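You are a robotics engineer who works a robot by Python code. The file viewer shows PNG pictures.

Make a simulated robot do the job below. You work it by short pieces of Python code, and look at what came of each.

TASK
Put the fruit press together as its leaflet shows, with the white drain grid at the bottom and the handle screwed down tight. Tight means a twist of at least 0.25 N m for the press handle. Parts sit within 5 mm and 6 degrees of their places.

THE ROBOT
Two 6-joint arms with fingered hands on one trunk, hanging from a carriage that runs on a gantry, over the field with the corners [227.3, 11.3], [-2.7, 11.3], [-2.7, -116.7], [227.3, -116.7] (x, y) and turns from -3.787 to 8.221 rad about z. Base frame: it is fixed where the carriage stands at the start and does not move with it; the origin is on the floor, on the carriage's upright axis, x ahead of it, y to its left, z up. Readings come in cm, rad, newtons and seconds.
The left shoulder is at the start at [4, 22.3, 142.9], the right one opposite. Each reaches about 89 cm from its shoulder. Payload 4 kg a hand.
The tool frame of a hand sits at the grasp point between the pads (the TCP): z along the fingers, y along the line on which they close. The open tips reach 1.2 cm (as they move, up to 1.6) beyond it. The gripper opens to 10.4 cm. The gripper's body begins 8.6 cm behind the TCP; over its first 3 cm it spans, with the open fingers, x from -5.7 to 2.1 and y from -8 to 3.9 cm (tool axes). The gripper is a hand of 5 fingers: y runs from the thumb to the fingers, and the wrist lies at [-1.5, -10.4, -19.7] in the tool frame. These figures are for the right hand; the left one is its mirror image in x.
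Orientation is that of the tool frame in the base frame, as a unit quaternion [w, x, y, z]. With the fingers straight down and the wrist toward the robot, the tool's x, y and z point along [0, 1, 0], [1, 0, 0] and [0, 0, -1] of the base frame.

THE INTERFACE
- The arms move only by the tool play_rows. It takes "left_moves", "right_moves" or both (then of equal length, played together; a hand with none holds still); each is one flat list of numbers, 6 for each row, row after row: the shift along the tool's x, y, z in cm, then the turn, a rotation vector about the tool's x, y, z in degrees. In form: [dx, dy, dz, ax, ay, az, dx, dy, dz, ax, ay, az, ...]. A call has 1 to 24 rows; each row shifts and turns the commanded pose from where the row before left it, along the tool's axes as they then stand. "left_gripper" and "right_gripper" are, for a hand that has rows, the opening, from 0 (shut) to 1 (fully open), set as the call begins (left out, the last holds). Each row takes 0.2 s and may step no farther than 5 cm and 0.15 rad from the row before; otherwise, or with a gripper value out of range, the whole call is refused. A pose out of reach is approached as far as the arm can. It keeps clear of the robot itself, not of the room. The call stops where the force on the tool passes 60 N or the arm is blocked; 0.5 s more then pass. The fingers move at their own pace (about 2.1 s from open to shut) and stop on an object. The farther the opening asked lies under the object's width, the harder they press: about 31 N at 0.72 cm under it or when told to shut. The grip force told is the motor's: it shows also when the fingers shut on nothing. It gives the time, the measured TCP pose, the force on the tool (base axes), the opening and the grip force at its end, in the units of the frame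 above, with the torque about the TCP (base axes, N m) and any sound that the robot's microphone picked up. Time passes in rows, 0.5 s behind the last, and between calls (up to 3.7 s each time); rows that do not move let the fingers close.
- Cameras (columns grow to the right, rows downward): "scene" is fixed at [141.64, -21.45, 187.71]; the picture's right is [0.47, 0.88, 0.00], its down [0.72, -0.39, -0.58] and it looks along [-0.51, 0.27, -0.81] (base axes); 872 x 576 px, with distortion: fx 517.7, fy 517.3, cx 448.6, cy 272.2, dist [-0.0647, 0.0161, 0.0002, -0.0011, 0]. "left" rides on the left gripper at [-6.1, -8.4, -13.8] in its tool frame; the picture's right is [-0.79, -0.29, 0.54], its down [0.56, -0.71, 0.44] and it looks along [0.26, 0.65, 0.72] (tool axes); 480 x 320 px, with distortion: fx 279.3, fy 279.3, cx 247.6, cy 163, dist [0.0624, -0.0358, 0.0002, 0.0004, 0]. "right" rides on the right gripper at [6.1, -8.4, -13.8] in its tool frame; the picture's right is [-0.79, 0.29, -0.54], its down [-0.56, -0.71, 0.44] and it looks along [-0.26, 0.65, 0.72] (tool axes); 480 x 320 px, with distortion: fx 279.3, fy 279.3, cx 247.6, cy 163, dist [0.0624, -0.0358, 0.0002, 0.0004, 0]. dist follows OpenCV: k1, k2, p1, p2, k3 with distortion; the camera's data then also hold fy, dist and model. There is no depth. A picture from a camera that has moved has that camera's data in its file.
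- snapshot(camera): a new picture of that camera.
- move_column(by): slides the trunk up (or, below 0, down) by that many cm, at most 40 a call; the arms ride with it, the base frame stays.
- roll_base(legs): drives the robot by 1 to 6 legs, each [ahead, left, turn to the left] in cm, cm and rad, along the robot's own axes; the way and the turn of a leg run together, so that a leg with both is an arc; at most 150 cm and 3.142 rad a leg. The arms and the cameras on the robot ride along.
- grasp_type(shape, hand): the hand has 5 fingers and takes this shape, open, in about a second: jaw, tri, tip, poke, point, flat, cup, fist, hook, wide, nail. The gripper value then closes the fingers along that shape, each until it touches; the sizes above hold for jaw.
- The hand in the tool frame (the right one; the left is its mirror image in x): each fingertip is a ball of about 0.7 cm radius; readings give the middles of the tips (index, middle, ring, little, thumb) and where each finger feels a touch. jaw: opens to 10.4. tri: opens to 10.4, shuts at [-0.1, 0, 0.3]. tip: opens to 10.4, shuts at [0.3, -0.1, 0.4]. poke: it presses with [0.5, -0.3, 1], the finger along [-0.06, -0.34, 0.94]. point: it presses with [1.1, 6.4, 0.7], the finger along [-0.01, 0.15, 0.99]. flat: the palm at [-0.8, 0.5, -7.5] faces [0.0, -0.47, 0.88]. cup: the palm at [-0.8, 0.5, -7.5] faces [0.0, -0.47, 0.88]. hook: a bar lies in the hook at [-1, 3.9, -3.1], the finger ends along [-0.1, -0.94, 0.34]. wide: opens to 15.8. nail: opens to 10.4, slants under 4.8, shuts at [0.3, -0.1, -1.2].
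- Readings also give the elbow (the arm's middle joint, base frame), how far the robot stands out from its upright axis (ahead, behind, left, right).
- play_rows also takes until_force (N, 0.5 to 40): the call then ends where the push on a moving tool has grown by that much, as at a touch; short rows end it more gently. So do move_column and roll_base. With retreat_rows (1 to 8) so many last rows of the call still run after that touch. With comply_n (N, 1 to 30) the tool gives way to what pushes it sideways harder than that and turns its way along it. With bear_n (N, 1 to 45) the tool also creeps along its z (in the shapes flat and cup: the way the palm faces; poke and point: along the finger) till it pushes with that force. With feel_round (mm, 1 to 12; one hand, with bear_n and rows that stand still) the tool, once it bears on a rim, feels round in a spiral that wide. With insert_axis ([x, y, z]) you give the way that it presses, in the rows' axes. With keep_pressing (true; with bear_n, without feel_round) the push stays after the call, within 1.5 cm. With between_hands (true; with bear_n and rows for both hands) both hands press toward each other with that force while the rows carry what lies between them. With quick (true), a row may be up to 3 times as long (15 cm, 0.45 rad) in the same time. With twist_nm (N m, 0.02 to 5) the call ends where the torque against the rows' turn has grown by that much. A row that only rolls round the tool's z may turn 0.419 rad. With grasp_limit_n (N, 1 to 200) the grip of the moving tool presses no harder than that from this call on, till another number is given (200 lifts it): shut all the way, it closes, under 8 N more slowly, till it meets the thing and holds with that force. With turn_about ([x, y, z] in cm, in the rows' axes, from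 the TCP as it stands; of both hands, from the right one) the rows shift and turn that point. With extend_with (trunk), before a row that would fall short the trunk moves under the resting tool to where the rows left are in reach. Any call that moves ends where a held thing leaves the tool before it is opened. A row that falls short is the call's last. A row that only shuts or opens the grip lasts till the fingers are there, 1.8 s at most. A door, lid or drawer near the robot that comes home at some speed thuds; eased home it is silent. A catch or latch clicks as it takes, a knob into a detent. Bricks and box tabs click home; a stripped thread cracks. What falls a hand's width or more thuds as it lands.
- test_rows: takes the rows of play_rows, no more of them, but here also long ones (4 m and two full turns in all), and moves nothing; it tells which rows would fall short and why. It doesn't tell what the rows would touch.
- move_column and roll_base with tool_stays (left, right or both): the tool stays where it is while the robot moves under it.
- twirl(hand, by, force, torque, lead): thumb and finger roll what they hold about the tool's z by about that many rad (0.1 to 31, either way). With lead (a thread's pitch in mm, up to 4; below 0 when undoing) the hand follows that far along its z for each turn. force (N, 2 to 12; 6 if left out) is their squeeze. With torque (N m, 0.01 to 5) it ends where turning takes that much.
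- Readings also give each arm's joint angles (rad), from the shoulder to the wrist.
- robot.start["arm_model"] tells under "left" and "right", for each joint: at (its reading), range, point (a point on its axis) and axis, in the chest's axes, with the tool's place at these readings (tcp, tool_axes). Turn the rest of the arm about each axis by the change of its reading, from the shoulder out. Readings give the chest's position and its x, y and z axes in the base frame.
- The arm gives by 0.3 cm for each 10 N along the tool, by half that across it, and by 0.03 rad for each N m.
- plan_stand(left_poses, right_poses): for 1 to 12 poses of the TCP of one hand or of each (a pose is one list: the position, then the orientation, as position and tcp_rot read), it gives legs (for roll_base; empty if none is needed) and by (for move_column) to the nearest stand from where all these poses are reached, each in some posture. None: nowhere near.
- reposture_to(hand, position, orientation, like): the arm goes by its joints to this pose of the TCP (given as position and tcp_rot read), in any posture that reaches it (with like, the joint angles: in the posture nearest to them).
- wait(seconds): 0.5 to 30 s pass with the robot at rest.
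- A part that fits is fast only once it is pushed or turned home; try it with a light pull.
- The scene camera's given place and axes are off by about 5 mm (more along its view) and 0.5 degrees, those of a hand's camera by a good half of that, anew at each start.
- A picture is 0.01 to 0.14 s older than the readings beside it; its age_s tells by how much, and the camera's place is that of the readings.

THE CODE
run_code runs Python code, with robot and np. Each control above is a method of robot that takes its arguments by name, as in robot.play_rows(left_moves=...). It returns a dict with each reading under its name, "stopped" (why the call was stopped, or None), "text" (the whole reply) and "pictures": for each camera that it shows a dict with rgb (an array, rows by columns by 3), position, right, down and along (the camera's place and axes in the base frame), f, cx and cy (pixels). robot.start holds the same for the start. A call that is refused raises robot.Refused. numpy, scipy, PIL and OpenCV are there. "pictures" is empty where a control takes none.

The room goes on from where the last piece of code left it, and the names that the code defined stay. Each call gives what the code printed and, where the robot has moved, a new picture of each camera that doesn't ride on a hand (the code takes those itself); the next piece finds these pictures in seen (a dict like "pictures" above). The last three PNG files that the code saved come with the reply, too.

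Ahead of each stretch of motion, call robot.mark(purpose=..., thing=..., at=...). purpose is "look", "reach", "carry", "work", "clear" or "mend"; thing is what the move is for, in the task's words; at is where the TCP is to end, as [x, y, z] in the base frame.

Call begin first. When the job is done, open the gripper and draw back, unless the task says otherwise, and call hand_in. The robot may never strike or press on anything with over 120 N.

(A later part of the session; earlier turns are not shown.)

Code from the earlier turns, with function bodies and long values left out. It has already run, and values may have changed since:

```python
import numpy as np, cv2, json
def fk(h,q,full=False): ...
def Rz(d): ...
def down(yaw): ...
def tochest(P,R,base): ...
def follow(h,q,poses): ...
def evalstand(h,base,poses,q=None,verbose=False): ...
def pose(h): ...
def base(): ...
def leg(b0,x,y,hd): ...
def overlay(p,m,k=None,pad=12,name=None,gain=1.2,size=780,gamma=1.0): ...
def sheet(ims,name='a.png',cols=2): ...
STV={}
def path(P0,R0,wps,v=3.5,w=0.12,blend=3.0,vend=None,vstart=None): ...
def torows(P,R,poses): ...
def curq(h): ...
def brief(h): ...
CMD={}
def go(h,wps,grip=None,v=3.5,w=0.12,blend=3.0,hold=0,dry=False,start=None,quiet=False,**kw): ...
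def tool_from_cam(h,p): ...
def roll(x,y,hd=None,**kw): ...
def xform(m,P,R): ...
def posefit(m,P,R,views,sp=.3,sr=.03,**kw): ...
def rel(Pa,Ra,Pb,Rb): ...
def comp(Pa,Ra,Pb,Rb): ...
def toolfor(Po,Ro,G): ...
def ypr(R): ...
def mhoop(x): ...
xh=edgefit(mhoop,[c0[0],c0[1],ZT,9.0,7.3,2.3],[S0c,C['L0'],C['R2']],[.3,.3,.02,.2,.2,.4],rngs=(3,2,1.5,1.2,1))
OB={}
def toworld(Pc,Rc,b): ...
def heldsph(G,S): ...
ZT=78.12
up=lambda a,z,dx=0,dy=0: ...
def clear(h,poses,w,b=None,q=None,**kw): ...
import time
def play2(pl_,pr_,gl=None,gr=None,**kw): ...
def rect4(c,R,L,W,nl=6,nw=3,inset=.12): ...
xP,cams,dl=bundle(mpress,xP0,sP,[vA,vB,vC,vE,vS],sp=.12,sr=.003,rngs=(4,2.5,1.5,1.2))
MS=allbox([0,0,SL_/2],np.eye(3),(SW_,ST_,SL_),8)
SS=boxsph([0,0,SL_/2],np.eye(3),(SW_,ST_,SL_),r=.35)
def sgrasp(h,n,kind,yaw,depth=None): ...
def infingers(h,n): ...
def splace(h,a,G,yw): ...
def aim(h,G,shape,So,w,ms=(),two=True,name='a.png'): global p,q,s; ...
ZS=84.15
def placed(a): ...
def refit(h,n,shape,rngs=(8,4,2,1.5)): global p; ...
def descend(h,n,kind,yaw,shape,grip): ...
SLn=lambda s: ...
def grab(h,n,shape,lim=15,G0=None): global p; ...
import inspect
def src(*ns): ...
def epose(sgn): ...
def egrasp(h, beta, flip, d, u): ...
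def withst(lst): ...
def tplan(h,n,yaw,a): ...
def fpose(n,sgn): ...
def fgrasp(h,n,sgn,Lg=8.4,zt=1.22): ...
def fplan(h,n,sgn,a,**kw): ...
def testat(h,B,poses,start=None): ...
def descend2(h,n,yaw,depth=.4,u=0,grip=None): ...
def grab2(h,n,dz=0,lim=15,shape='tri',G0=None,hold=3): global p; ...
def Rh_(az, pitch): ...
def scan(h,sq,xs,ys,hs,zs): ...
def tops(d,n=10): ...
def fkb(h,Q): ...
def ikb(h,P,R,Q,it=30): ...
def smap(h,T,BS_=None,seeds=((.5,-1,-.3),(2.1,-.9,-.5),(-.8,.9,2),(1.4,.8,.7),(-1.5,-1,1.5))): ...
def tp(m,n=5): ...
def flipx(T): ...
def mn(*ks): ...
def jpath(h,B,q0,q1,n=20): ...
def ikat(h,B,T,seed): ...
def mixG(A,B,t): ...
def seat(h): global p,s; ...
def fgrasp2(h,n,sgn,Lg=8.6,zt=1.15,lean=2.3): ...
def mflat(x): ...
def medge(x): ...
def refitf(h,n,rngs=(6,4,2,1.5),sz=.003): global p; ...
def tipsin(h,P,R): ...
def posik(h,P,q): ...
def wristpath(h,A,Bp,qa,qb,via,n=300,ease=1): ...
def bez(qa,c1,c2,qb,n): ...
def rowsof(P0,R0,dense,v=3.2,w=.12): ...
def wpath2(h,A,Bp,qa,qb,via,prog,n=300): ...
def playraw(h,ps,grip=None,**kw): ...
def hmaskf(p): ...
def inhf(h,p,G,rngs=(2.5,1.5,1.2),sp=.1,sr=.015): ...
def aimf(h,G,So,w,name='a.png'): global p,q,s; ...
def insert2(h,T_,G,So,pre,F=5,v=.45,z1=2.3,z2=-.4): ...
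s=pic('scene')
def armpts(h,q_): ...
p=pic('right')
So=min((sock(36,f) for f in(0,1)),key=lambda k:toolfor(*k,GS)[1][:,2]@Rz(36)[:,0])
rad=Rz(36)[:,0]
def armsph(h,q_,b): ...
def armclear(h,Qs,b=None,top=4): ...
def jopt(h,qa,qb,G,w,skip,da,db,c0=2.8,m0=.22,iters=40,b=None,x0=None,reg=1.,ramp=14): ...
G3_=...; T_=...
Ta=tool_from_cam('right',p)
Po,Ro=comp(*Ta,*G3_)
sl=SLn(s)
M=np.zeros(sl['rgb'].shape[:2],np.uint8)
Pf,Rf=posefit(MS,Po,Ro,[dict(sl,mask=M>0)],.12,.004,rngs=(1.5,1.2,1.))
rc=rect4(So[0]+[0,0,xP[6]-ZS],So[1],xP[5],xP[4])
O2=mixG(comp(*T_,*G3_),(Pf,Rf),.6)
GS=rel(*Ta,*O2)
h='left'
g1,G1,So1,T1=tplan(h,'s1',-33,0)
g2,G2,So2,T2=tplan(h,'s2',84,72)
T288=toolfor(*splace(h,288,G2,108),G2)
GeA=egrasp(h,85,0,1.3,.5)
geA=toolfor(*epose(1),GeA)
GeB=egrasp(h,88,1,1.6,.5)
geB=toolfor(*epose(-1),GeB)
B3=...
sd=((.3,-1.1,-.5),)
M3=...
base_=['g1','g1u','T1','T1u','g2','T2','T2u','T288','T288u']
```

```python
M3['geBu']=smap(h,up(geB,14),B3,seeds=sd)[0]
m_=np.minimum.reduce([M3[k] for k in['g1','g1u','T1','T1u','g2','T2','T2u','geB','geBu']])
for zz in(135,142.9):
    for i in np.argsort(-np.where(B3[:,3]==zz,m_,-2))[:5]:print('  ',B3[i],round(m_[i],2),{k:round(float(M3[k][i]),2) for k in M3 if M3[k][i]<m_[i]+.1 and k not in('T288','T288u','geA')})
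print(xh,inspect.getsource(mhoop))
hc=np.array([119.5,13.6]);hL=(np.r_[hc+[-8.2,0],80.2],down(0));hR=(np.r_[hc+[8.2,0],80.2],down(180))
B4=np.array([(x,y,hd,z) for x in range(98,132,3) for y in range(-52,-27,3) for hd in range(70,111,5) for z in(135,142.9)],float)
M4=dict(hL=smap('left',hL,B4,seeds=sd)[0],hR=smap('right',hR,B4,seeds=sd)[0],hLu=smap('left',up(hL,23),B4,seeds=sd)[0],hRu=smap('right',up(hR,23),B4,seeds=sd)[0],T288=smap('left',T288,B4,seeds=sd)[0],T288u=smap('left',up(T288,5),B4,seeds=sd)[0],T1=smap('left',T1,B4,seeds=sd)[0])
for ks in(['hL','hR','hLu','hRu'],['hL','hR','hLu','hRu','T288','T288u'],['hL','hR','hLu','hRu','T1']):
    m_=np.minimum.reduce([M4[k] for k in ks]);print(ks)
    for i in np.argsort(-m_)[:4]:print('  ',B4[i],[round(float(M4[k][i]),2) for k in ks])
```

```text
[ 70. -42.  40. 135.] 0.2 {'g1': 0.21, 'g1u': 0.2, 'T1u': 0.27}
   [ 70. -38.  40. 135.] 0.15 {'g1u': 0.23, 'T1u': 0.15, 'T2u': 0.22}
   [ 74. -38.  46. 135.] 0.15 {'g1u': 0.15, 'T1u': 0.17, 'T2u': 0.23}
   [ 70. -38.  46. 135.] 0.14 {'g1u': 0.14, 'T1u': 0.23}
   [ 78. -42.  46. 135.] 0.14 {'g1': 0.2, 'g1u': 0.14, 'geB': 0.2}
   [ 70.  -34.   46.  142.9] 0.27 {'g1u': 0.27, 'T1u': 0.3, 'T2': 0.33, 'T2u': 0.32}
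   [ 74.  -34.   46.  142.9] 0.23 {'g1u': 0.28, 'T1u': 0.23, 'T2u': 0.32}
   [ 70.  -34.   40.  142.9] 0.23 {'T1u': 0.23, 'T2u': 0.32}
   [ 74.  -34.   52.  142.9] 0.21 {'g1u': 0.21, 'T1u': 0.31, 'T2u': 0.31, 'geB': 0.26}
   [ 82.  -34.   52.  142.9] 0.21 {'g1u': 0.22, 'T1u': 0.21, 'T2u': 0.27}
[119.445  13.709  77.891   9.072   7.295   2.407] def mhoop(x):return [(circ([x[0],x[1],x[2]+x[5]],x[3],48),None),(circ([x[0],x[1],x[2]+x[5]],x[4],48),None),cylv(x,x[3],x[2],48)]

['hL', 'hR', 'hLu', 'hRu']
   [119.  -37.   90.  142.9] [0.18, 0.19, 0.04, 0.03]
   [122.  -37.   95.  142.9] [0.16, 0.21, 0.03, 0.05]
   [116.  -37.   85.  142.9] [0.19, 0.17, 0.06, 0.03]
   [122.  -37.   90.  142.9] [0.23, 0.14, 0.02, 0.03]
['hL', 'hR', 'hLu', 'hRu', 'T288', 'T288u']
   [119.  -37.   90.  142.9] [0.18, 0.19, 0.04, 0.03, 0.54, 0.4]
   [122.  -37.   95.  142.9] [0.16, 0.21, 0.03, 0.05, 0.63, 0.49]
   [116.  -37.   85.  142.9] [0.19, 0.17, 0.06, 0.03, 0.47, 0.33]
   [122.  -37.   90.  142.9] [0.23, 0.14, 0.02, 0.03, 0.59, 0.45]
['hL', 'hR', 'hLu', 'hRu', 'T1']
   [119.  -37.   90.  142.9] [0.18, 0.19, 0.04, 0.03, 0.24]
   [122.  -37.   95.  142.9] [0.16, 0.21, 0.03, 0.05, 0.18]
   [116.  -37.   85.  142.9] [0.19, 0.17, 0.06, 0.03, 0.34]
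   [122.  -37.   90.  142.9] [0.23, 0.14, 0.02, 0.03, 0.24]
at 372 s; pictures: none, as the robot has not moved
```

```python
def standpose(G,x,y,al):
    for f in(0,180):
        R=Rz(al+f);T=toolfor(np.array([x,y,ZT]),R,G)
        if T[1][:2,2]@Rz(al)[:2,0]>0:return T,(np.array([x,y,ZT]),R)
def multiik(h,Ts,B,seeds):
    cp=[tochest(*T,B) for T in Ts];P=np.array([c[0] for c in cp]);R=np.array([c[1] for c in cp])
    return [ikb(h,P,R,np.tile([0,.4,1.2,*sd],(len(P),1)),it=22) for sd in seeds]
OBs=dict(OB);OB.pop('s1');OB.pop('s2');OB.pop('e1');withst(range(0,360,36))
t=time.time()
for B,xs,ys in(((70,-34,46,142.9),range(30,58,4),range(-7,14,4)),((100,-42,88,142.9),range(88,108,4),range(-7,24,4)),((100,-42,88,133),range(88,108,4),range(-7,24,4))):
    C_=[(x,y,al) for x in xs for y in ys for al in range(-60,121,15)];Ts=[standpose(GeB,*c)[0] for c in C_]
    print(B,'pick',ikat('left',(70,-34,46,142.9),geB,[.4,.1,1,.7,-1.4,-1.6]).round(2))
    for sc,Q in multiik('left',Ts,B,((2.1,-.9,-.5),(.9,.9,1.2),(-.3,1.3,2))):
        o=[]
        for i in np.argsort(-sc)[:60]:
            if sc[i]<.2:break
            c=min(clear('left',[Ts[i]],3.5)[0][:3],armclear('left',[Q[i]],b=B)[0][:2])
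            if c[0]>1.5:o.append((round(sc[i],2),C_[i],Q[i].round(2).tolist(),c))
        for x_ in o[:3]:print('   ',x_)
        print('   --')
OB.clear();OB.update(OBs);print(time.time()-t)
```

```text
(70, -34, 46, 142.9) pick [ 0.44  0.4   0.79  1.05 -1.29 -1.73]
    (np.float64(0.29), (54, -3, -45), [-0.4, 0.62, 0.76, 2.57, -1.66, -0.98], (2.8, 'table'))
    (np.float64(0.26), (50, -7, -45), [-0.46, 0.61, 0.68, 2.58, -1.75, -1.07], (1.91, 'handle', 'little'))
    (np.float64(0.23), (54, 1, -45), [-0.23, 0.64, 0.54, 2.5, -1.76, -0.96], (2.29, 'rack'))
   --
    (np.float64(0.47), (30, 13, 90), [-0.68, 0.39, 1.34, 1.84, 1.37, 0.89], (2.02, 'handle', 'wrist'))
    (np.float64(0.44), (50, -3, 0), [-0.71, 0.27, 0.83, 0.02, 1.44, 1.75], (2.34, 'handle', 'little'))
    (np.float64(0.43), (38, 5, 90), [-0.73, 0.14, 1.48, 1.61, 1.43, 0.8], (1.59, 'handle', 'palm'))
   --
    (np.float64(0.47), (30, 13, 90), [-0.68, 0.39, 1.34, 1.84, 1.37, 0.89], (2.02, 'handle', 'wrist'))
    (np.float64(0.44), (50, -3, 0), [-0.71, 0.27, 0.83, 0.02, 1.44, 1.75], (2.34, 'handle', 'little'))
    (np.float64(0.43), (38, 5, 90), [-0.73, 0.14, 1.48, 1.61, 1.43, 0.8], (1.59, 'handle', 'palm'))
   --
(100, -42, 88, 142.9) pick [ 0.44  0.4   0.79  1.05 -1.29 -1.73]
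    (np.float64(0.53), (92, -7, 0), [-0.19, 0.2, 1.26, 2.09, -1.03, -0.59], (2.43, 'spout'))
    (np.float64(0.49), (92, -7, 15), [-0.31, 0.16, 1.34, 2.29, -0.81, -0.77], (3.72, 'table', 'little'))
    (np.float64(0.48), (92, -3, 15), [-0.21, 0.15, 1.27, 2.25, -0.8, -0.72], (2.07, 'rim', 'palm'))
   --
    (np.float64(0.4), (92, -7, 0), [-0.15, 0.07, 0.85, -0.99, 1.17, 2.17], (3.08, 'table'))
    (np.float64(0.39), (88, -7, 15), [-0.28, 0.06, 0.98, -0.74, 1.01, 2.05], (1.61, 'spout', 'palm'))
    (np.float64(0.33), (96, -7, 0), [-0.15, -0.0, 0.87, -1.04, 1.12, 2.15], (3.09, 'table'))
   --
    (np.float64(0.4), (92, -7, 0), [-0.15, 0.07, 0.85, -0.99, 1.17, 2.17], (3.08, 'table'))
    (np.float64(0.39), (88, -7, 15), [-0.28, 0.06, 0.98, -0.74, 1.01, 2.05], (1.61, 'spout', 'palm'))
    (np.float64(0.33), (96, -7, 0), [-0.15, -0.0, 0.87, -1.04, 1.12, 2.15], (3.09, 'table'))
   --
(100, -42, 88, 133) pick [ 0.44  0.4   0.79  1.05 -1.29 -1.73]
    (np.float64(0.58), (92, -7, 0), [-0.37, 0.25, 1.78, 1.92, -0.84, -0.22], (3.36, 'spout', 'wrist'))
    (np.float64(0.49), (88, -7, 15), [-0.5, 0.33, 1.82, 2.22, -0.58, -0.45], (1.61, 'spout', 'palm'))
    (np.float64(0.47), (92, -3, 15), [-0.39, 0.16, 1.81, 1.9, -0.6, -0.26], (2.07, 'rim', 'palm'))
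   --
    (np.float64(0.43), (88, -7, 15), [-0.47, 0.1, 1.48, -0.87, 0.8, 2.33], (1.61, 'spout', 'palm'))
   --
    (np.float64(0.43), (88, -7, 15), [-0.47, 0.1, 1.48, -0.87, 0.8, 2.33], (1.61, 'spout', 'palm'))
   --
7.224548816680908
at 372 s; pictures: none, as the robot has not moved
```

```python
S3=(70.5,-34,46,142.9)
sq=[up(g1,12),g1,up(g1,11),up(T1,5),T1,up(T1,6),up(g2,10),g2,up(g2,10),up(T2,5),T2,up(T2,7),up(geB,18),geB]
sc,Qs=evalstand('left',S3,sq,verbose=True);print(armclear('left',Qs,b=S3),testat('left',S3,sq))
P0,R0=pose('right');CMD['right']=(P0,R0)
wp=[(P0+2.5*rad+[0,0,1],R0),(P0+5*rad+[2,-3,12],R0)];ps=go('right',wp,dry=True,blend=1.2);print(clear('right',ps,5.,skip=('k36',))[:3],robot.test_rows(right_moves=torows(P0,R0,ps))['text'][:60])
b=base();qe=follow('right',curq('right'),[tochest(*T,b) for T in ps])[0][-1];l=leg(b,*S3[:3])
def basepath(b0,b1,n=15):
    l=leg(b0,*b1[:3]);o=[]
    for t in np.linspace(0,1,n):
        th=l[2]*t;Vm=np.array([[np.sin(th),-(1-np.cos(th))],[1-np.cos(th),np.sin(th)]])/th if abs(th)>1e-6 else np.eye(2)
        d=Rz(b0[2])[:2,:2]@Vm@np.array(l[:2])*t;o.append((b0[0]+d[0],b0[1]+d[1],b0[2]+np.degrees(th),b0[3]))
    return o
def sweep2(b1,qs=None,w=5,extra={}):
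    for h in('left','right'):
        q_=(qs or {}).get(h,curq(h));bs=basepath(base(),b1)
        print(h,clear(h,[toworld(*fk(h,q_),B) for B in bs],w,extra=extra.get(h))[:2],min(armclear(h,[q_],b=B)[0] for B in bs))
sweep2(S3,{'right':qe})
```

```text
[ 0.521  0.435  1.332  1.049 -1.757 -1.315] 0.25 0.32
[ 0.596  0.341  0.849  0.928 -1.512 -1.65 ] 0.5 0.18
[ 0.519  0.427  1.306  1.037 -1.74  -1.339] 0.27 0.31
[-0.127  0.178  2.221  0.59  -1.553 -0.58 ] 0.29 0.28
[-0.161  0.147  2.093  0.57  -1.426 -0.679] 0.42 0.34
[-0.118  0.185  2.244  0.597 -1.579 -0.559] 0.27 0.27
[-0.307  0.597  2.043  0.043 -1.277  0.979] 0.47 0.28
[-0.263  0.405  1.731 -0.101 -1.003  0.9  ] 0.78 0.43
[-0.307  0.597  2.043  0.043 -1.277  0.979] 0.47 0.28
[-0.151  0.011  2.128 -0.264 -1.389  0.428] 0.39 0.35
[-0.193  0.01   1.995 -0.277 -1.221  0.476] 0.41 0.4
[-0.127  0.011  2.175 -0.26  -1.459  0.409] 0.34 0.33
[ 0.236  0.643  1.576  1.234 -1.537 -1.173] 0.47 0.34
[ 0.431  0.41   0.802  1.061 -1.289 -1.728] 0.72 0.16
[(3.4, 'spindle', 7), (4.8, 'boss', 7), (5.33, 'disc', 7), (5.73, 'k144', 7)] ['every row is in reach']
rows 6 ok True (np.float64(0.19), np.float64(0.19), array([-0.966,  0.914,  1.371,  0.07 ,  1.338,  2.039]))
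[(2.45, 'rim', 'little', 0), (3.34, 'L2', 'middle', 0), (3.67, 'D2', 'middle', 0)] every row is in reach
right fingertips at the last pose, as 
left [(9.25, 'spindle', 'thumb', 14), (11.12, 'boss', 'thumb', 14)] (15.58, 'k216', 0)
right [(8.92, 'k36', 'little', 0), (10.48, 'D2', 'middle', 0)] (16.83, 'leaflet', 0)
at 372 s; pictures: scene
```

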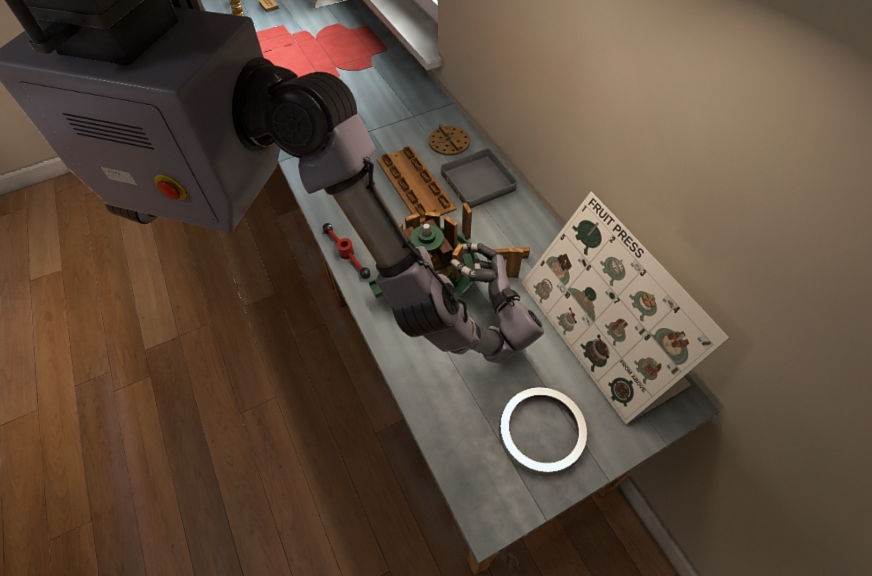

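```python
robot.mark(purpose='clear',thing='stave 7 (right half)',at=[float(x) for x in wp[-1][0]])
playraw('right',[(P0+[0,0,.03],R0)]*3,grip=.5)
Lp=toworld(*tochest(np.array([80,25,107.]),down(-2),S3),b);pl_=path(*pose('left'),[Lp],v=2,w=.11);pr_=path(*CMD['right'],wp,v=2.2,blend=1.2);print(len(pl_),len(pr_))
CMD['left']=None;play2(pl_,pr_,gl=.27)
sweep2(S3)
robot.mark(purpose='reach',thing='stave 8 (right half)',at=[float(x) for x in g1[0]])
roll(*S3[:3]);brief('left')
wp=[up(g1,8),up(g1,3.5)];ps=go('left',wp,dry=True);print(clear('left',ps,2.8,top=4),armclear('left',follow('left',curq('left'),[tochest(*T,base()) for T in ps])[0]))
```

```text
right t 373.9 P [79.94 15.05 93.03] yaw 125.7 z-axis [-0.812 -0.583  0.009] F [-0.6, 0.0, -0.4] T [-0.03, 0.02, -0.03] w 5.15 g 0.1 stopped: None
    left_mean force: [-0.06, -0.43, 0.05]
    right_mean force: [0.1, -0.09, 0.21]
    right joints allow a turn about the tool's z of: [0.698, -0.349]
[-0.394  0.548  0.777 -0.443  1.517  2.173]
10 9
left t 376.3 P [  9.97 -19.88 106.69] yaw 88.1 z-axis [-0.002 -0.002 -1.   ] F [0.6, 0.2, 0.1] T [0.0, 0.01, -0.03] w 2.83 g 0.0 stopped: None
    left joints allow a turn about the tool's z of: [0.698, -2.618]
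    right joints allow a turn about the tool's z of: [0.175, -0.873]
right t 376.3 P [ 85.89  14.83 105.12] yaw 125.7 z-axis [-0.812 -0.583  0.009] F [0.0, -1.5, -0.8] T [0.0, 0.02, -0.02] w 5.15 g 0.0 stopped: None
    left joints allow a turn about the tool's z of: [0.698, -2.618]
    right joints allow a turn about the tool's z of: [0.175, -0.873]
left [(13.28, 'k108', 'thumb', 13), (13.72, 'k36', 'index', 14)] (17.51, 'wall', 0)
right [(8.79, 'k36', 'little', 0), (10.44, 'D2', 'middle', 0)] (16.9, 'leaflet', 0)
base [ 70.54 -34.15  46.63 142.8 ] None []
left t 380.6 P [ 79.45  25.18 106.84] yaw -1.5 z-axis [-0.004  0.001 -1.   ] F [-0.1, 0.1, -1.0] T [-0.01, -0.01, 0.01] w 2.83 g 0.2 stopped: None
rows 8 ok True (np.float64(0.33), np.float64(0.24), array([ 0.566,  0.354,  1.015,  0.943, -1.601, -1.547]))
[(2.44, 's1', 'index', 7), (4.83, 'leaflet', 'little', 7), (8.64, 'leafback', 'palm', 6), (9.25, 'rim', 'index', 7)] [(9.46, 'wall', 6), (9.88, 'leafback', 7), (10.0, 'leaflet', 7), (12.57, 'spindle', 7)]
at 381 s; pictures: scene
```

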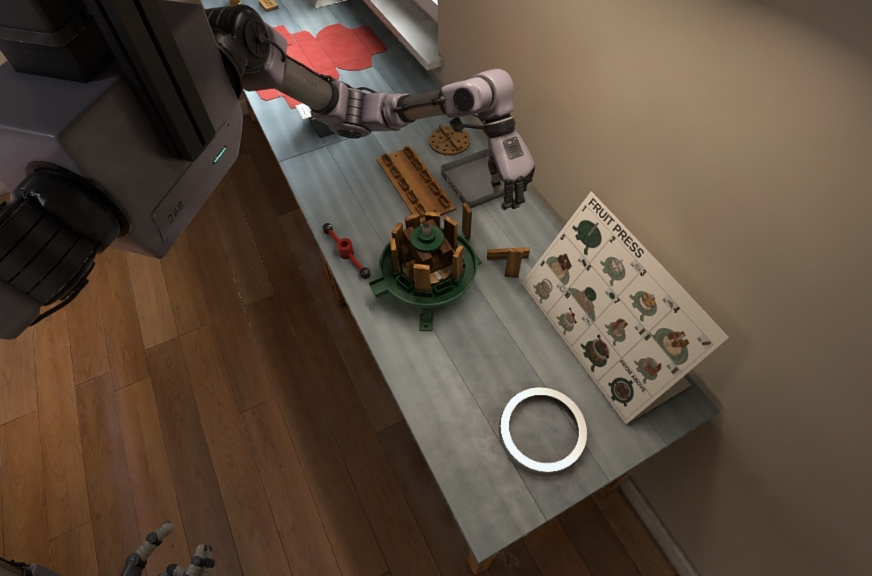

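```python
go('left',wp);d=refit('left','s1','tri');print(d,STV['s1'])
if d<.5:print(descend2('left','s1',-33,depth=.35,u=0.1))
```

```text
left t 382.6 P [81.99 29.39 92.  ] yaw -32.9 z-axis [ 0.  0. -1.] F [0.1, 0.1, 0.9] T [-0.03, 0.01, 0.02] w 2.83 g 0.0 stopped: None
    left joints allow a turn about the tool's z of: [0.349, -3.84]
n [41] med 0.14013554949184892 x [82.164 29.456 56.647 78.12   3.42   1.081 10.761]
0.27421608725765184 [82.164 29.456 56.647 78.12   3.42   1.081 10.761]
left t 383.8 P [81.9  29.2  88.56] yaw -33.4 z-axis [ 0.  0. -1.] F [-0.8, 0.5, 0.4] T [0.01, 0.01, 0.04] w 2.83 g 0.1 stopped: None
    left joints allow a turn about the tool's z of: [0.175, -3.665]
n [38] med 0.13227628272547975 x [82.007 29.294 56.969 78.12   3.42   1.08  10.76 ]
0.23 [[-0.73, -2.24, 9.93], [0.97, -2.21, 9.96], [-0.05, 2.02, 10.13]]
True
at 384 s; pictures: scene, a.png
```

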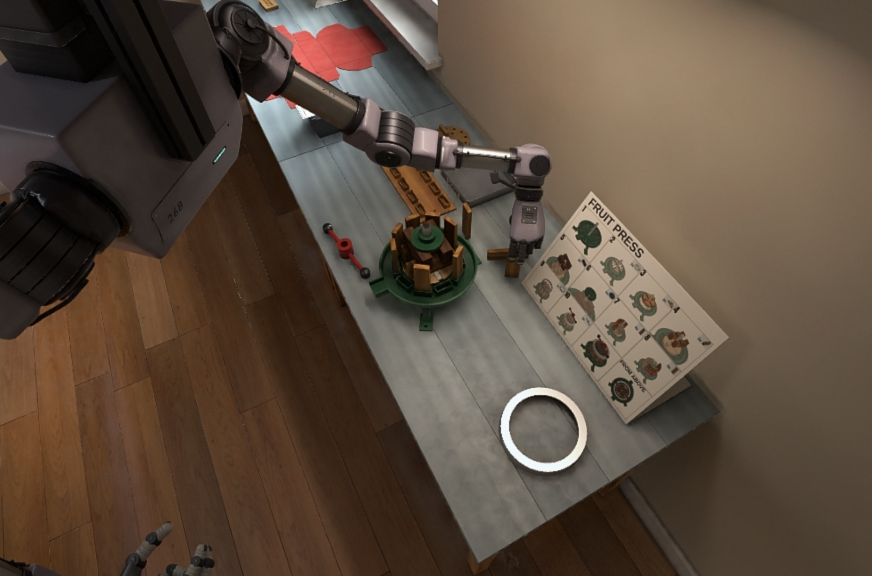

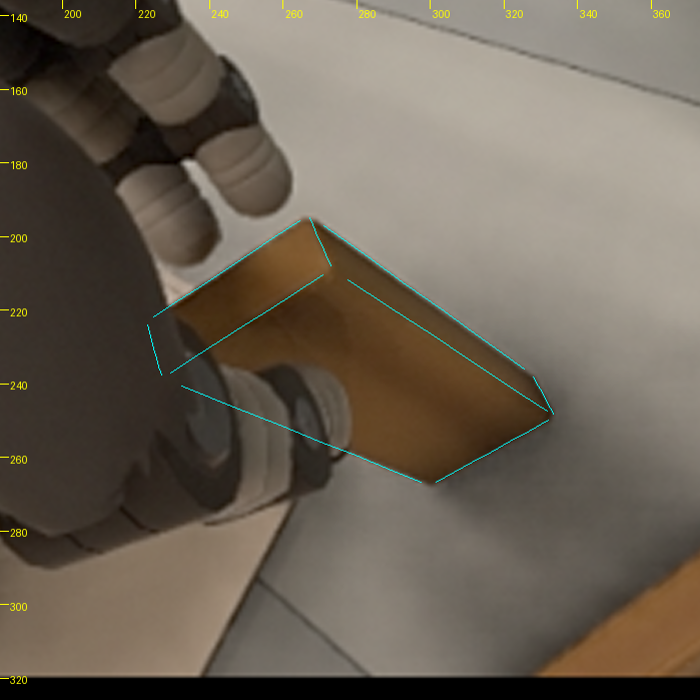

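```python
GS=grab2('left','s1',dz=0.03)
So=splace('left',0,GS,0);Tp=toolfor(*So,GS);P0,R0=pose('left');rad=Rz(0)[:,0]
wp=[(P0+[0,-.5,7],R0),(np.array([85.5,21,99]),down(-15)),(Tp[0]+4.5*rad+[0,1.2,4.6],Tp[1]),(Tp[0]+2*rad+[0,0,4.2],Tp[1]),(Tp[0]+[0,0,3.6],Tp[1]),(Tp[0]+[0,0,2.9],Tp[1])]
ps=go('left',wp,dry=True,blend=1.2,v=2.8)
print(clear('left',ps[1:],.6,shape='tri',extra=heldsph(GS,SS),top=9),armclear('left',follow('left',curq('left'),[tochest(*T,base()) for T in ps])[0]))
print(clear('left',[Tp],.6,shape='tri')[:3],clear('left',[Tp],1.6,shape='tri')[:3],testat('left',base(),ps))
```

```text
left t 385.7 P [81.89 29.19 88.54] yaw -33.4 z-axis [ 0.001  0.003 -1.   ] F [0.2, 1.2, 1.1] T [0.0, -0.05, 0.0] w 0.54 g 15.4 stopped: None
    left_mean force: [0.3, -0.12, 0.23]
    left_touch: [[-0.7, 0.43, 0.38], [1.0, 0.31, 0.35], -, -, [-0.03, -0.93, 0.31]]
    right_mean force: [0.0, -0.09, 0.04]
    left joints allow a turn about the tool's z of: [0.175, -3.665]
nominal [ 0.05  -0.113 10.364]
n [46] med 0.1184983322409128 x [-0.008  0.063 -0.023  0.002  0.021  0.065]
n [47] med 0.11871022254113812 x [ 0.001  0.002 -0.005  0.    -0.     0.003]
[81.771 29.367 78.095] [60.883  0.528  1.102] [-0.018 -0.35  10.388]
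rows 13 ok True (np.float64(0.34), np.float64(0.19), array([-0.127,  0.183,  2.15 ,  0.642, -1.506, -0.694]))
[(1.01, 'plates', 'held', 11), (1.1, 'sockets', 'held', 11), (1.39, 'k324', 'held', 11), (1.39, 'k36', 'held', 11), (2.15, 'D2', 'held', 11), (2.32, 'D1', 'held', 11), (2.37, 'leaflet', 'held', 0), (2.65, 'bowl2', 'held', 11), (2.8, 'rim', 'held', 9)] [(7.4, 'leafback', 0), (7.55, 'leaflet', 0), (9.14, 'wall', 0), (11.44, 'spindle', 6)]
[(1.06, 'D1', 'thumb', 0), (1.24, 'D2', 'thumb', 0), (1.39, 'disc', 'thumb', 0)] [(0.76, 'D1', 'thumb', 0), (0.97, 'D2', 'thumb', 0), (1.01, 'disc', 'thumb', 0)] ['every row is in reach']
at 386 s; pictures: scene, b.png
```

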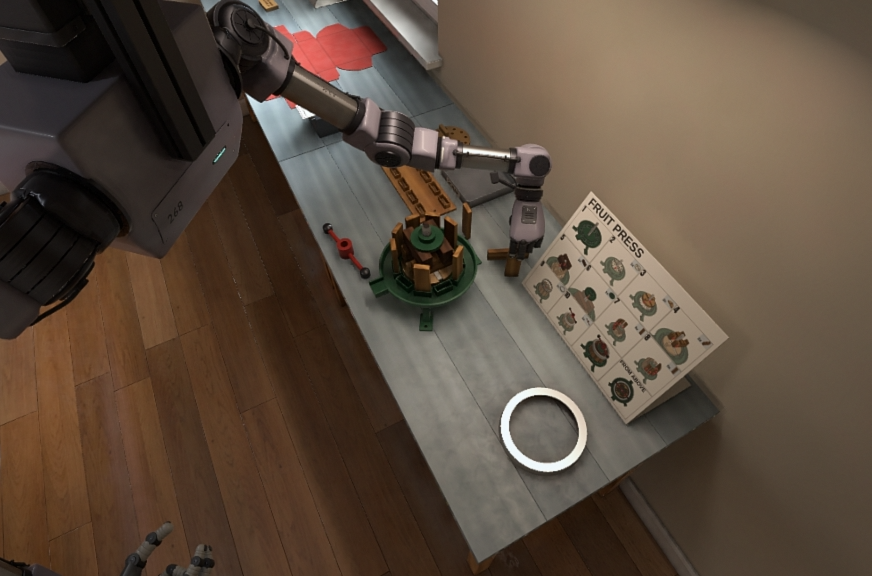

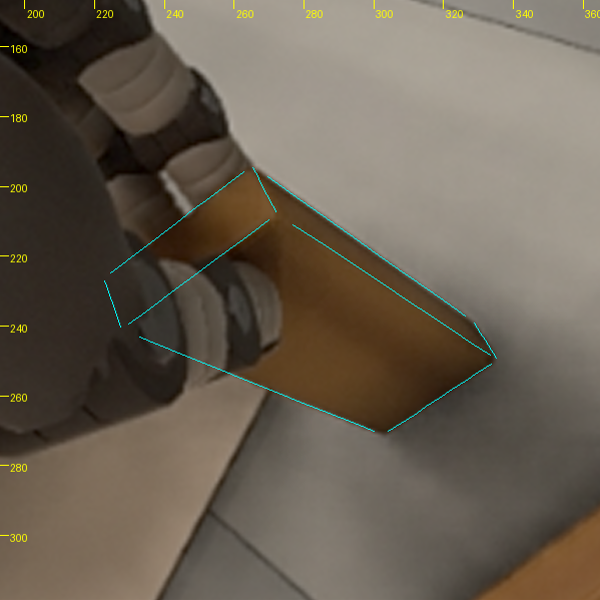

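```python
robot.mark(purpose='carry',thing='stave 8 (right half)',at=[float(x) for x in Tp[0]])
go('left',wp,blend=1.2,v=2.8);Gold=GS
T_,GS=aim('left',GS,'tri',So,.6);print(GS[0],(So[1].T@(comp(*T_,*Gold)[0]-So[0])).round(2))
```

```text
left t 388.7 P [81.09  9.45 97.39] yaw -4.2 z-axis [ 0.019  0.009 -1.   ] F [0.5, 0.5, -0.1] T [-0.01, -0.01, 0.0] w 0.54 g 15.8 stopped: None
    left_touch: [[-0.62, 0.3, 0.41], [1.02, 0.33, 0.33], -, -, [0.06, -0.91, 0.29]]
    left joints allow a turn about the tool's z of: [0.873, -0.698]
n [42] med 0.2277884769073628 x [ 0.048  0.056 -0.05  -0.025  0.028 -0.01 ]
n [56] med 0.248
cam shift [-0.019 -0.018 -0.031 -0.003  0.001  0.002]
one view: foot [-0.39  0.6   2.67] ypr [-0.3  1.8  1.6]
n [33, 41] med 0.1774141949744606 x [-0.01  -0.014  0.011 -0.001  0.001  0.004]
two view: foot [-0.4   0.61  2.69] ypr [-0.1  1.8  1.6]
[-0.255 -0.592 10.412] [-0.18  0.35  2.71]
at 389 s; pictures: scene, a.png
```

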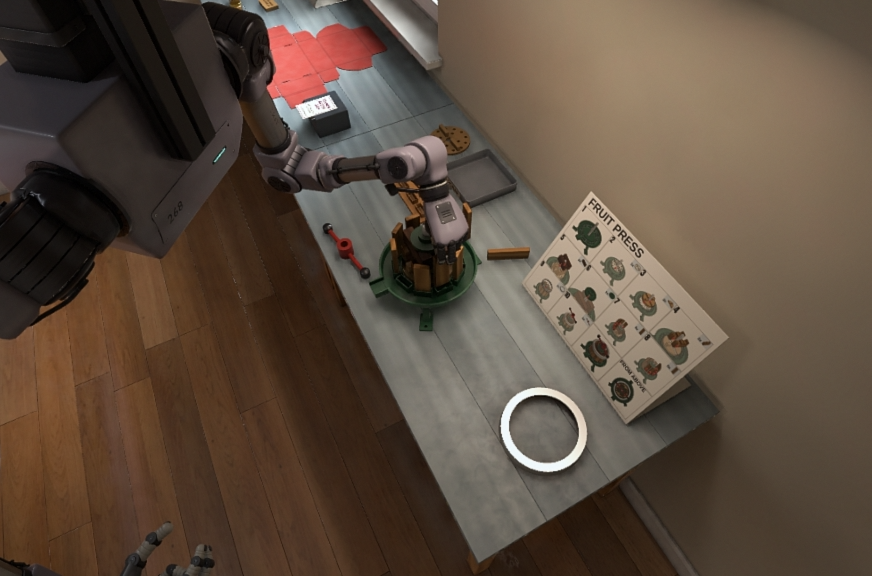

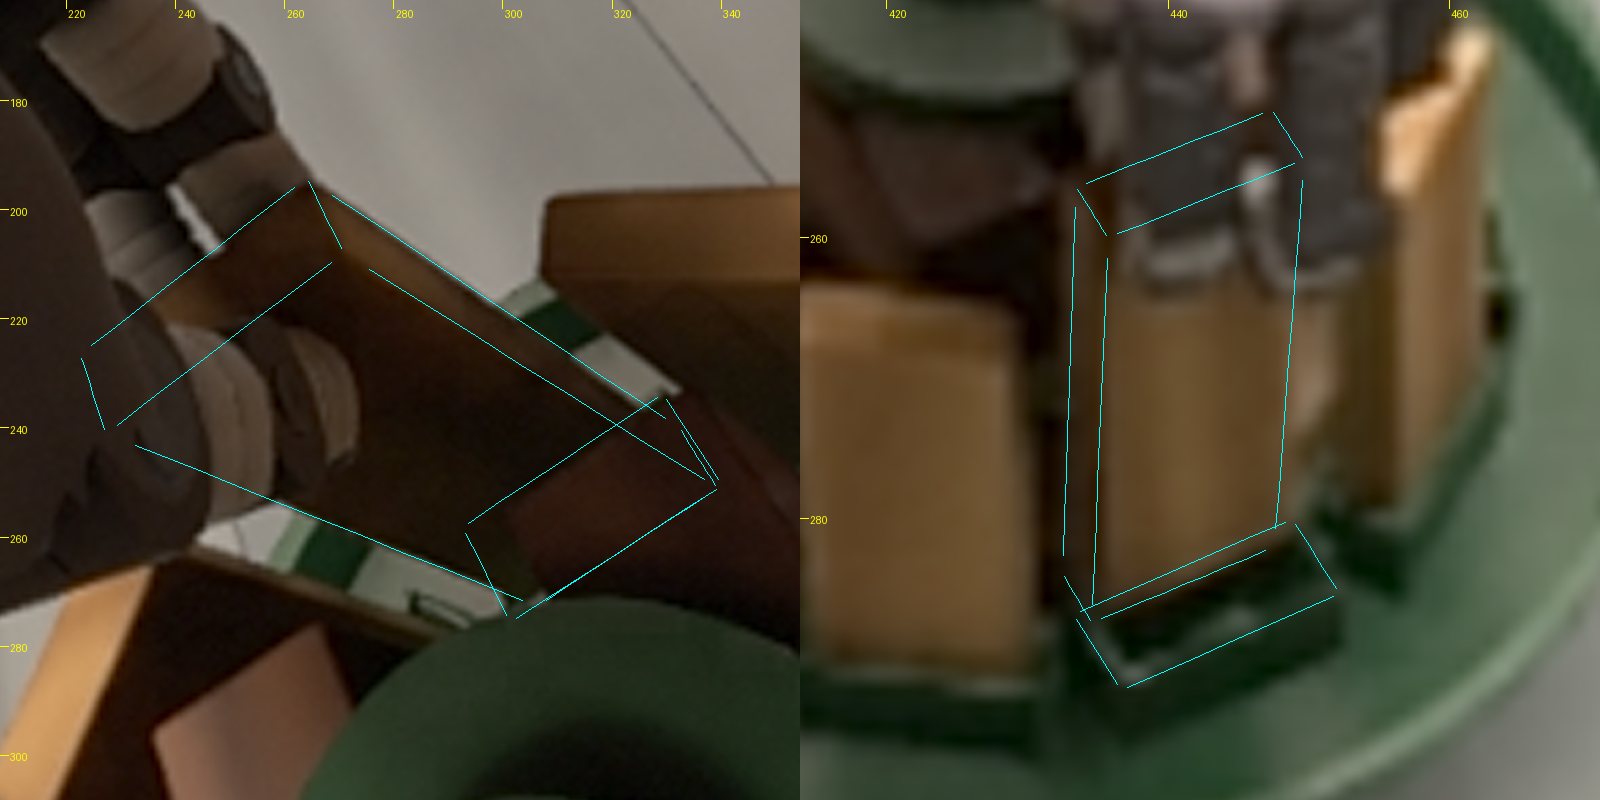

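```python
Tp=toolfor(*So,GS);print(clear('left',[Tp],.6)[:2],clear('left',[Tp],1.6)[:2])
r=insert2('left',T_,GS,So,2.6,z1=2.25);seat('left')
```

```text
[(0.95, 'D1', 'thumb', 0), (1.27, 'D2', 'thumb', 0)] [(0.65, 'D1', 'thumb', 0), (0.9, 'disc', 'thumb', 0)]
left t 391.0 P [81.55  9.65 94.48] yaw -4.3 z-axis [ 0.047  0.044 -0.998] F [-0.1, 0.4, 4.1] T [0.0, 0.02, -0.01] w 0.52 g 15.1 stopped: None
    left_touch: [[-0.61, 0.37, 0.42], [1.0, 0.4, 0.34], -, -, [0.09, -0.89, 0.35]]
    left joints allow a turn about the tool's z of: [1.047, -0.698]
foot above floor by arm -0.22
at 391 s; pictures: scene, a.png
```

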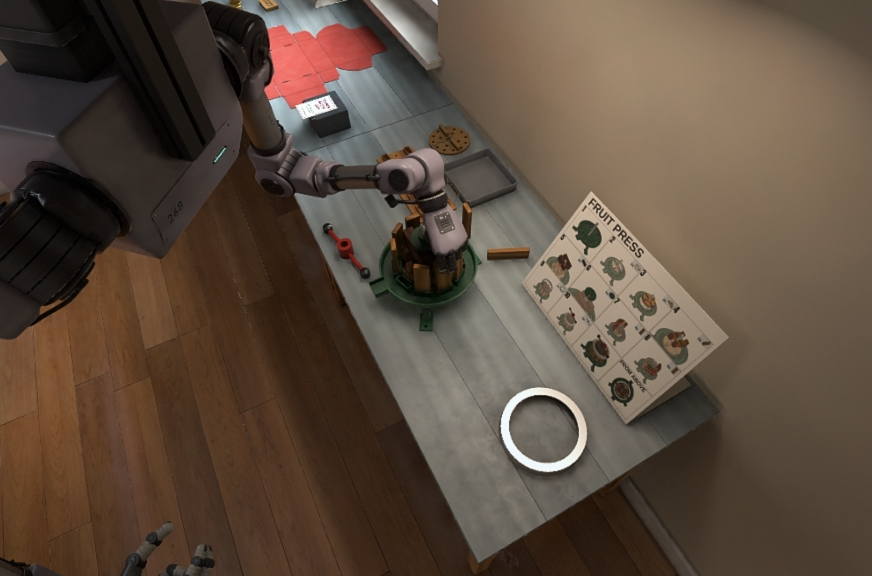

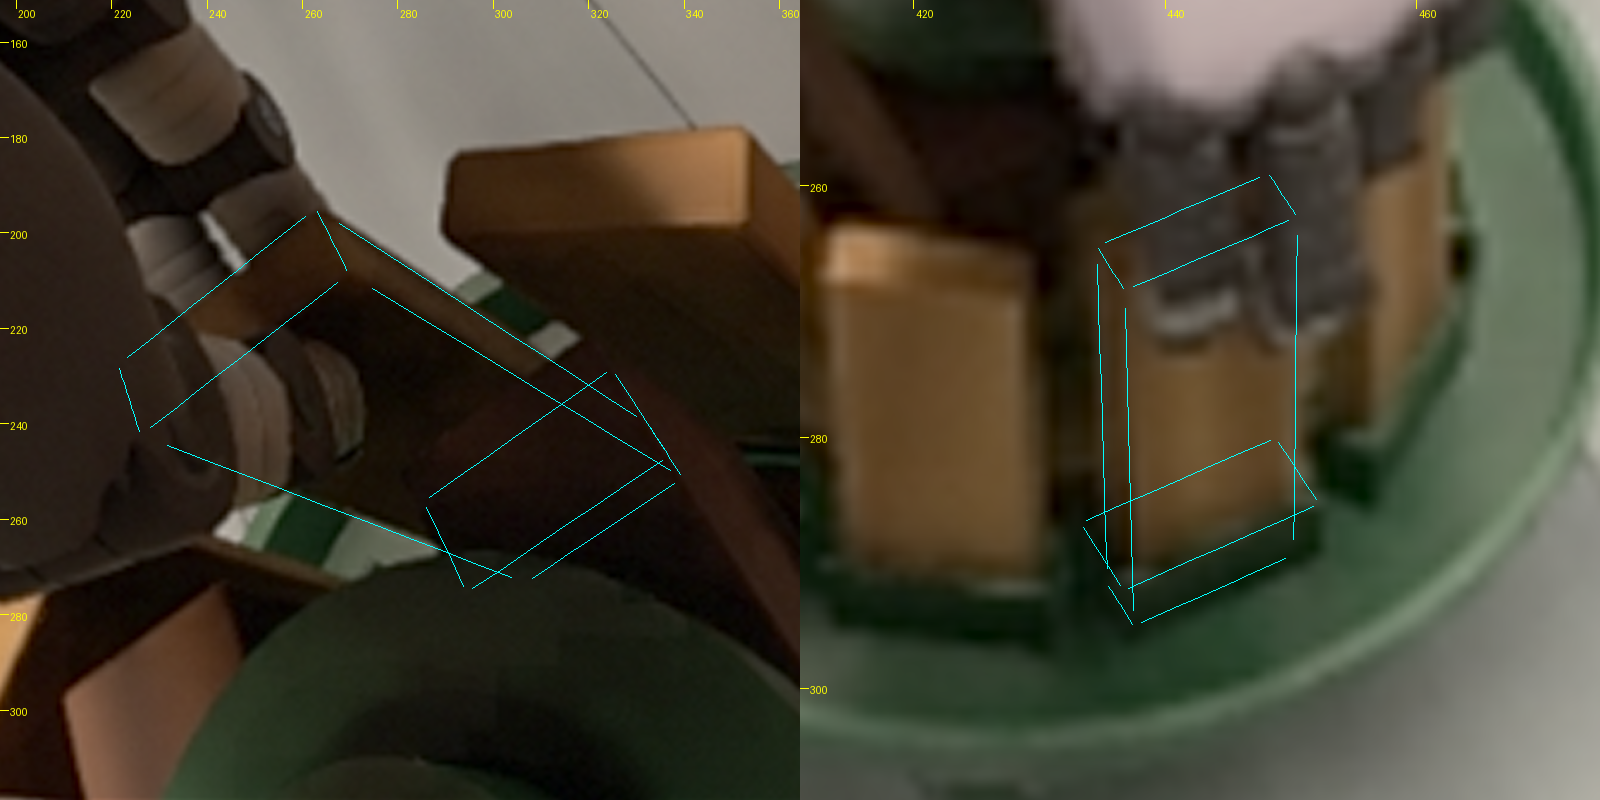

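```python
P0,R0=pose('left');CMD.clear()
robot.mark(purpose='clear',thing='stave 8 (right half)',at=[float(x) for x in P0+[0,0,4]])
go('left',[(P0+[0,0,.1],R0)],grip=.16,hold=2,quiet=True);placed(0);P0,R0=CMD['left']
wp=[(P0+[.2,0,5],R0),(np.array([77,19,101.5]),down(35)),up(g2,8.5,1.5,0),up(g2,3.5)]
ps=go('left',wp,dry=True,blend=1.6);Qs=follow('left',curq('left'),[tochest(*T,base()) for T in ps])[0]
c1=clear('left',ps[:3],1.8,skip=('k0',))[:2];c2=clear('left',ps[3:],1.8)[:3];c3=armclear('left',Qs);tx=testat('left',base(),ps+[g2]);print(c1,c2,c3,tx)
if c1[0][0]>.6 and c2[0][0]>1.5 and c3[0][0]>2.5 and tx[0].startswith('every'):
    robot.mark(purpose='reach',thing='stave 9 (right half)',at=[float(x) for x in g2[0]])
    go('left',wp,blend=1.6);d=refit('left','s2','tri');print(d,STV['s2'])
```

```text
rows 17 ok True (np.float64(0.29), np.float64(0.28), array([-0.264,  0.449,  1.843, -0.055, -1.108,  0.891]))
[(1.6, 'D1', 'thumb', 0), (1.82, 'D2', 'thumb', 0)] [(2.24, 's2', 'middle', 13), (3.67, 'spindle', 'thumb', 0), (4.08, 'disc', 'thumb', 0)] [(6.27, 'spindle', 16), (8.17, 'boss', 16), (8.98, 'disc', 16), (9.55, 'k144', 16)] ['every row is in reach']
left t 396.0 P [64.35 25.47 91.83] yaw 84.0 z-axis [ 0.002 -0.002 -1.   ] F [0.1, -0.4, -0.2] T [0.03, -0.02, -0.05] w 1.62 g 0.1 stopped: None
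    left joints allow a turn about the tool's z of: [2.618, -1.571]
n [42] med 0.13263466937184032 x [64.524 25.674 -5.891 78.12   3.42   1.081 10.761]
0.11385442669855995 [64.524 25.674 -5.891 78.12   3.42   1.081 10.761]
at 396 s; pictures: scene, a.png
```

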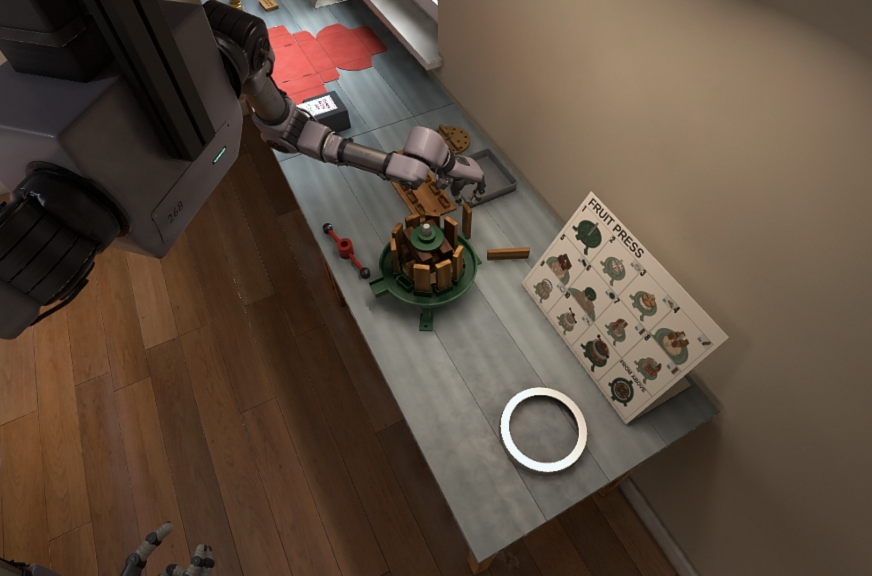

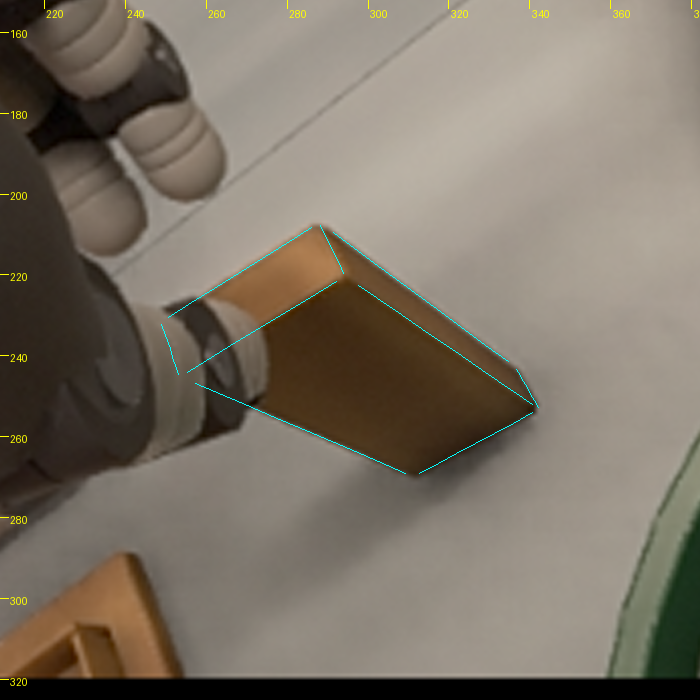

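```python
g2=sgrasp('left','s2','t',84.1,depth=.35);c=clear('left',[g2],2.8,skip=('s2',));print(c);assert c[0][0]>1.5
print(descend2('left','s2',84,depth=.35,u=0.05,grip=.27))
```

```text
[(4.13, 'spindle', 'cam', 0), (4.34, 'rim', 'thumb', 0), (4.56, 'k144', 'thumb', 0), (4.76, 'k108', 'thumb', 0)]
left t 397.1 P [64.55 26.02 88.44] yaw 84.5 z-axis [-0.002  0.    -1.   ] F [-1.2, -0.6, 0.5] T [-0.02, 0.01, 0.01] w 2.64 g 0.0 stopped: None
    left joints allow a turn about the tool's z of: [2.967, -1.92]
n [41] med 0.17259340224900707 x [64.499 25.84  -6.023 78.12   3.42   1.081 10.761]
0.17 [[0.68, 2.32, 9.98], [-1.03, 2.32, 9.96], [0.06, -1.98, 10.03]]
True
at 397 s; pictures: scene, a.png
```

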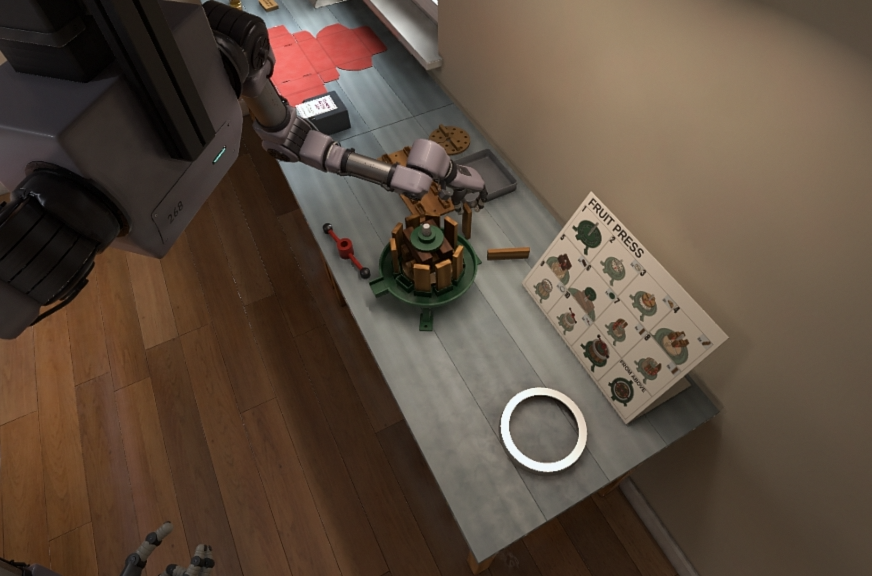

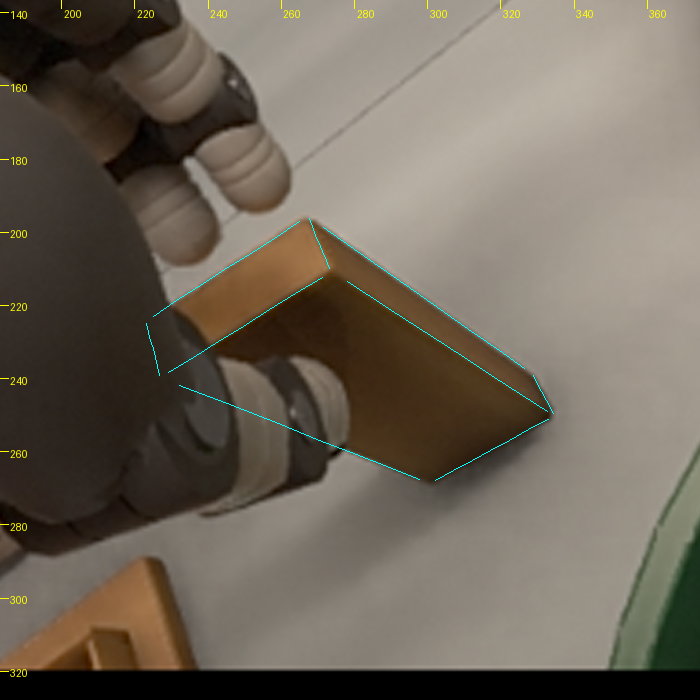

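```python
GS=grab2('left','s2',dz=0.03)
So=splace('left',72,GS,72);Tp=toolfor(*So,GS);P0,R0=pose('left');rad=Rz(72)[:,0];tan=Rz(72)[:,1]
wp=[(P0+[0,0,8.5],R0),(Tp[0]+4.8*rad+2*tan+[0,0,4.6],Tp[1]),(Tp[0]+2*rad+[0,0,4.2],Tp[1]),(Tp[0]+.2*rad+[0,0,3.6],Tp[1]),(Tp[0]+.2*rad+[0,0,2.9],Tp[1])]
ps=go('left',wp,dry=True,blend=1.2,v=2.8)
c1=clear('left',ps[1:],.6,shape='tri',extra=heldsph(GS,SS),top=9);c3=armclear('left',follow('left',curq('left'),[tochest(*T,base()) for T in ps])[0]);tx=testat('left',base(),ps);print(c1,c3,tx)
if c1[0][0]>.9 and c3[0][0]>2.5 and tx[0].startswith('every'):
    robot.mark(purpose='carry',thing='stave 9 (right half)',at=[float(x) for x in Tp[0]])
    go('left',wp,blend=1.2,v=2.8);Gold=GS
    T_,GS=aim('left',GS,'tri',So,.6);print(GS[0],(So[1].T@(comp(*T_,*Gold)[0]-So[0])).round(2))
```

```text
left t 399.0 P [64.53 26.03 88.46] yaw 84.5 z-axis [-0.004  0.002 -1.   ] F [0.9, 0.1, 0.0] T [0.0, 0.01, 0.0] w 0.44 g 15.5 stopped: None
    left_mean force: [-0.03, -0.01, 0.31]
    left_touch: [[-0.57, 0.48, 0.36], [0.97, 0.28, 0.44], -, -, [0.05, -0.76, 0.31]]
    right_mean force: [0.03, -0.22, -0.29]
    left joints allow a turn about the tool's z of: [2.967, -1.92]
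nominal [-0.016 -0.238 10.365]
n [53] med 0.13369225035431834 x [ 0.023  0.066  0.117 -0.042 -0.003  0.032]
n [52] med 0.11062754670263152 x [-0.001 -0.    -0.005  0.    -0.    -0.001]
[64.567 25.466 78.252] [-4.196 -0.393 -2.406] [-0.12  -0.604 10.232]
rows 11 ok True (np.float64(0.4), np.float64(0.33), array([-0.181, -0.   ,  2.061, -0.285, -1.252,  0.416]))
[(1.1, 'sockets', 'held', 9), (1.19, 'plates', 'held', 9), (1.48, 'k108', 'held', 9), (1.48, 'k36', 'held', 9), (1.56, 'L2', 'held', 9), (1.87, 'hA', 'held', 9), (2.53, 'rim', 'held', 4), (2.65, 'bowl2', 'held', 9), (2.68, 'D2', 'held', 9)] [(4.47, 'spindle', 0), (6.15, 'boss', 0), (6.84, 'disc', 0), (7.35, 'k144', 0)] ['every row is in reach']
left t 401.6 P [75.89 18.06 97.26] yaw 71.0 z-axis [ 0.001  0.042 -0.999] F [-0.7, -0.1, -0.9] T [-0.01, 0.01, 0.0] w 0.44 g 14.8 stopped: None
    left_touch: [[-0.57, 0.36, 0.35], [0.94, 0.33, 0.41], -, -, [0.04, -0.8, 0.32]]
    left joints allow a turn about the tool's z of: [2.269, -1.571]
n [47] med 0.14094143955324617 x [-0.014  0.032 -0.033 -0.008 -0.014  0.   ]
n [46] med 0.308
cam shift [-0.051 -0.016  0.009 -0.     0.002 -0.001]
one view: foot [-0.06  0.43  2.84] ypr [ 0.2 -0.9 -0.4]
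n [46, 27] med 0.1767441423227955 x [ 0.001 -0.012  0.004 -0.001 -0.    -0.001]
two view: foot [-0.06  0.42  2.84] ypr [ 0.1 -0.9 -0.4]
[-0.267 -0.622 10.257] [-0.2   0.44  2.87]
at 402 s; pictures: scene, b.png, a.png
```

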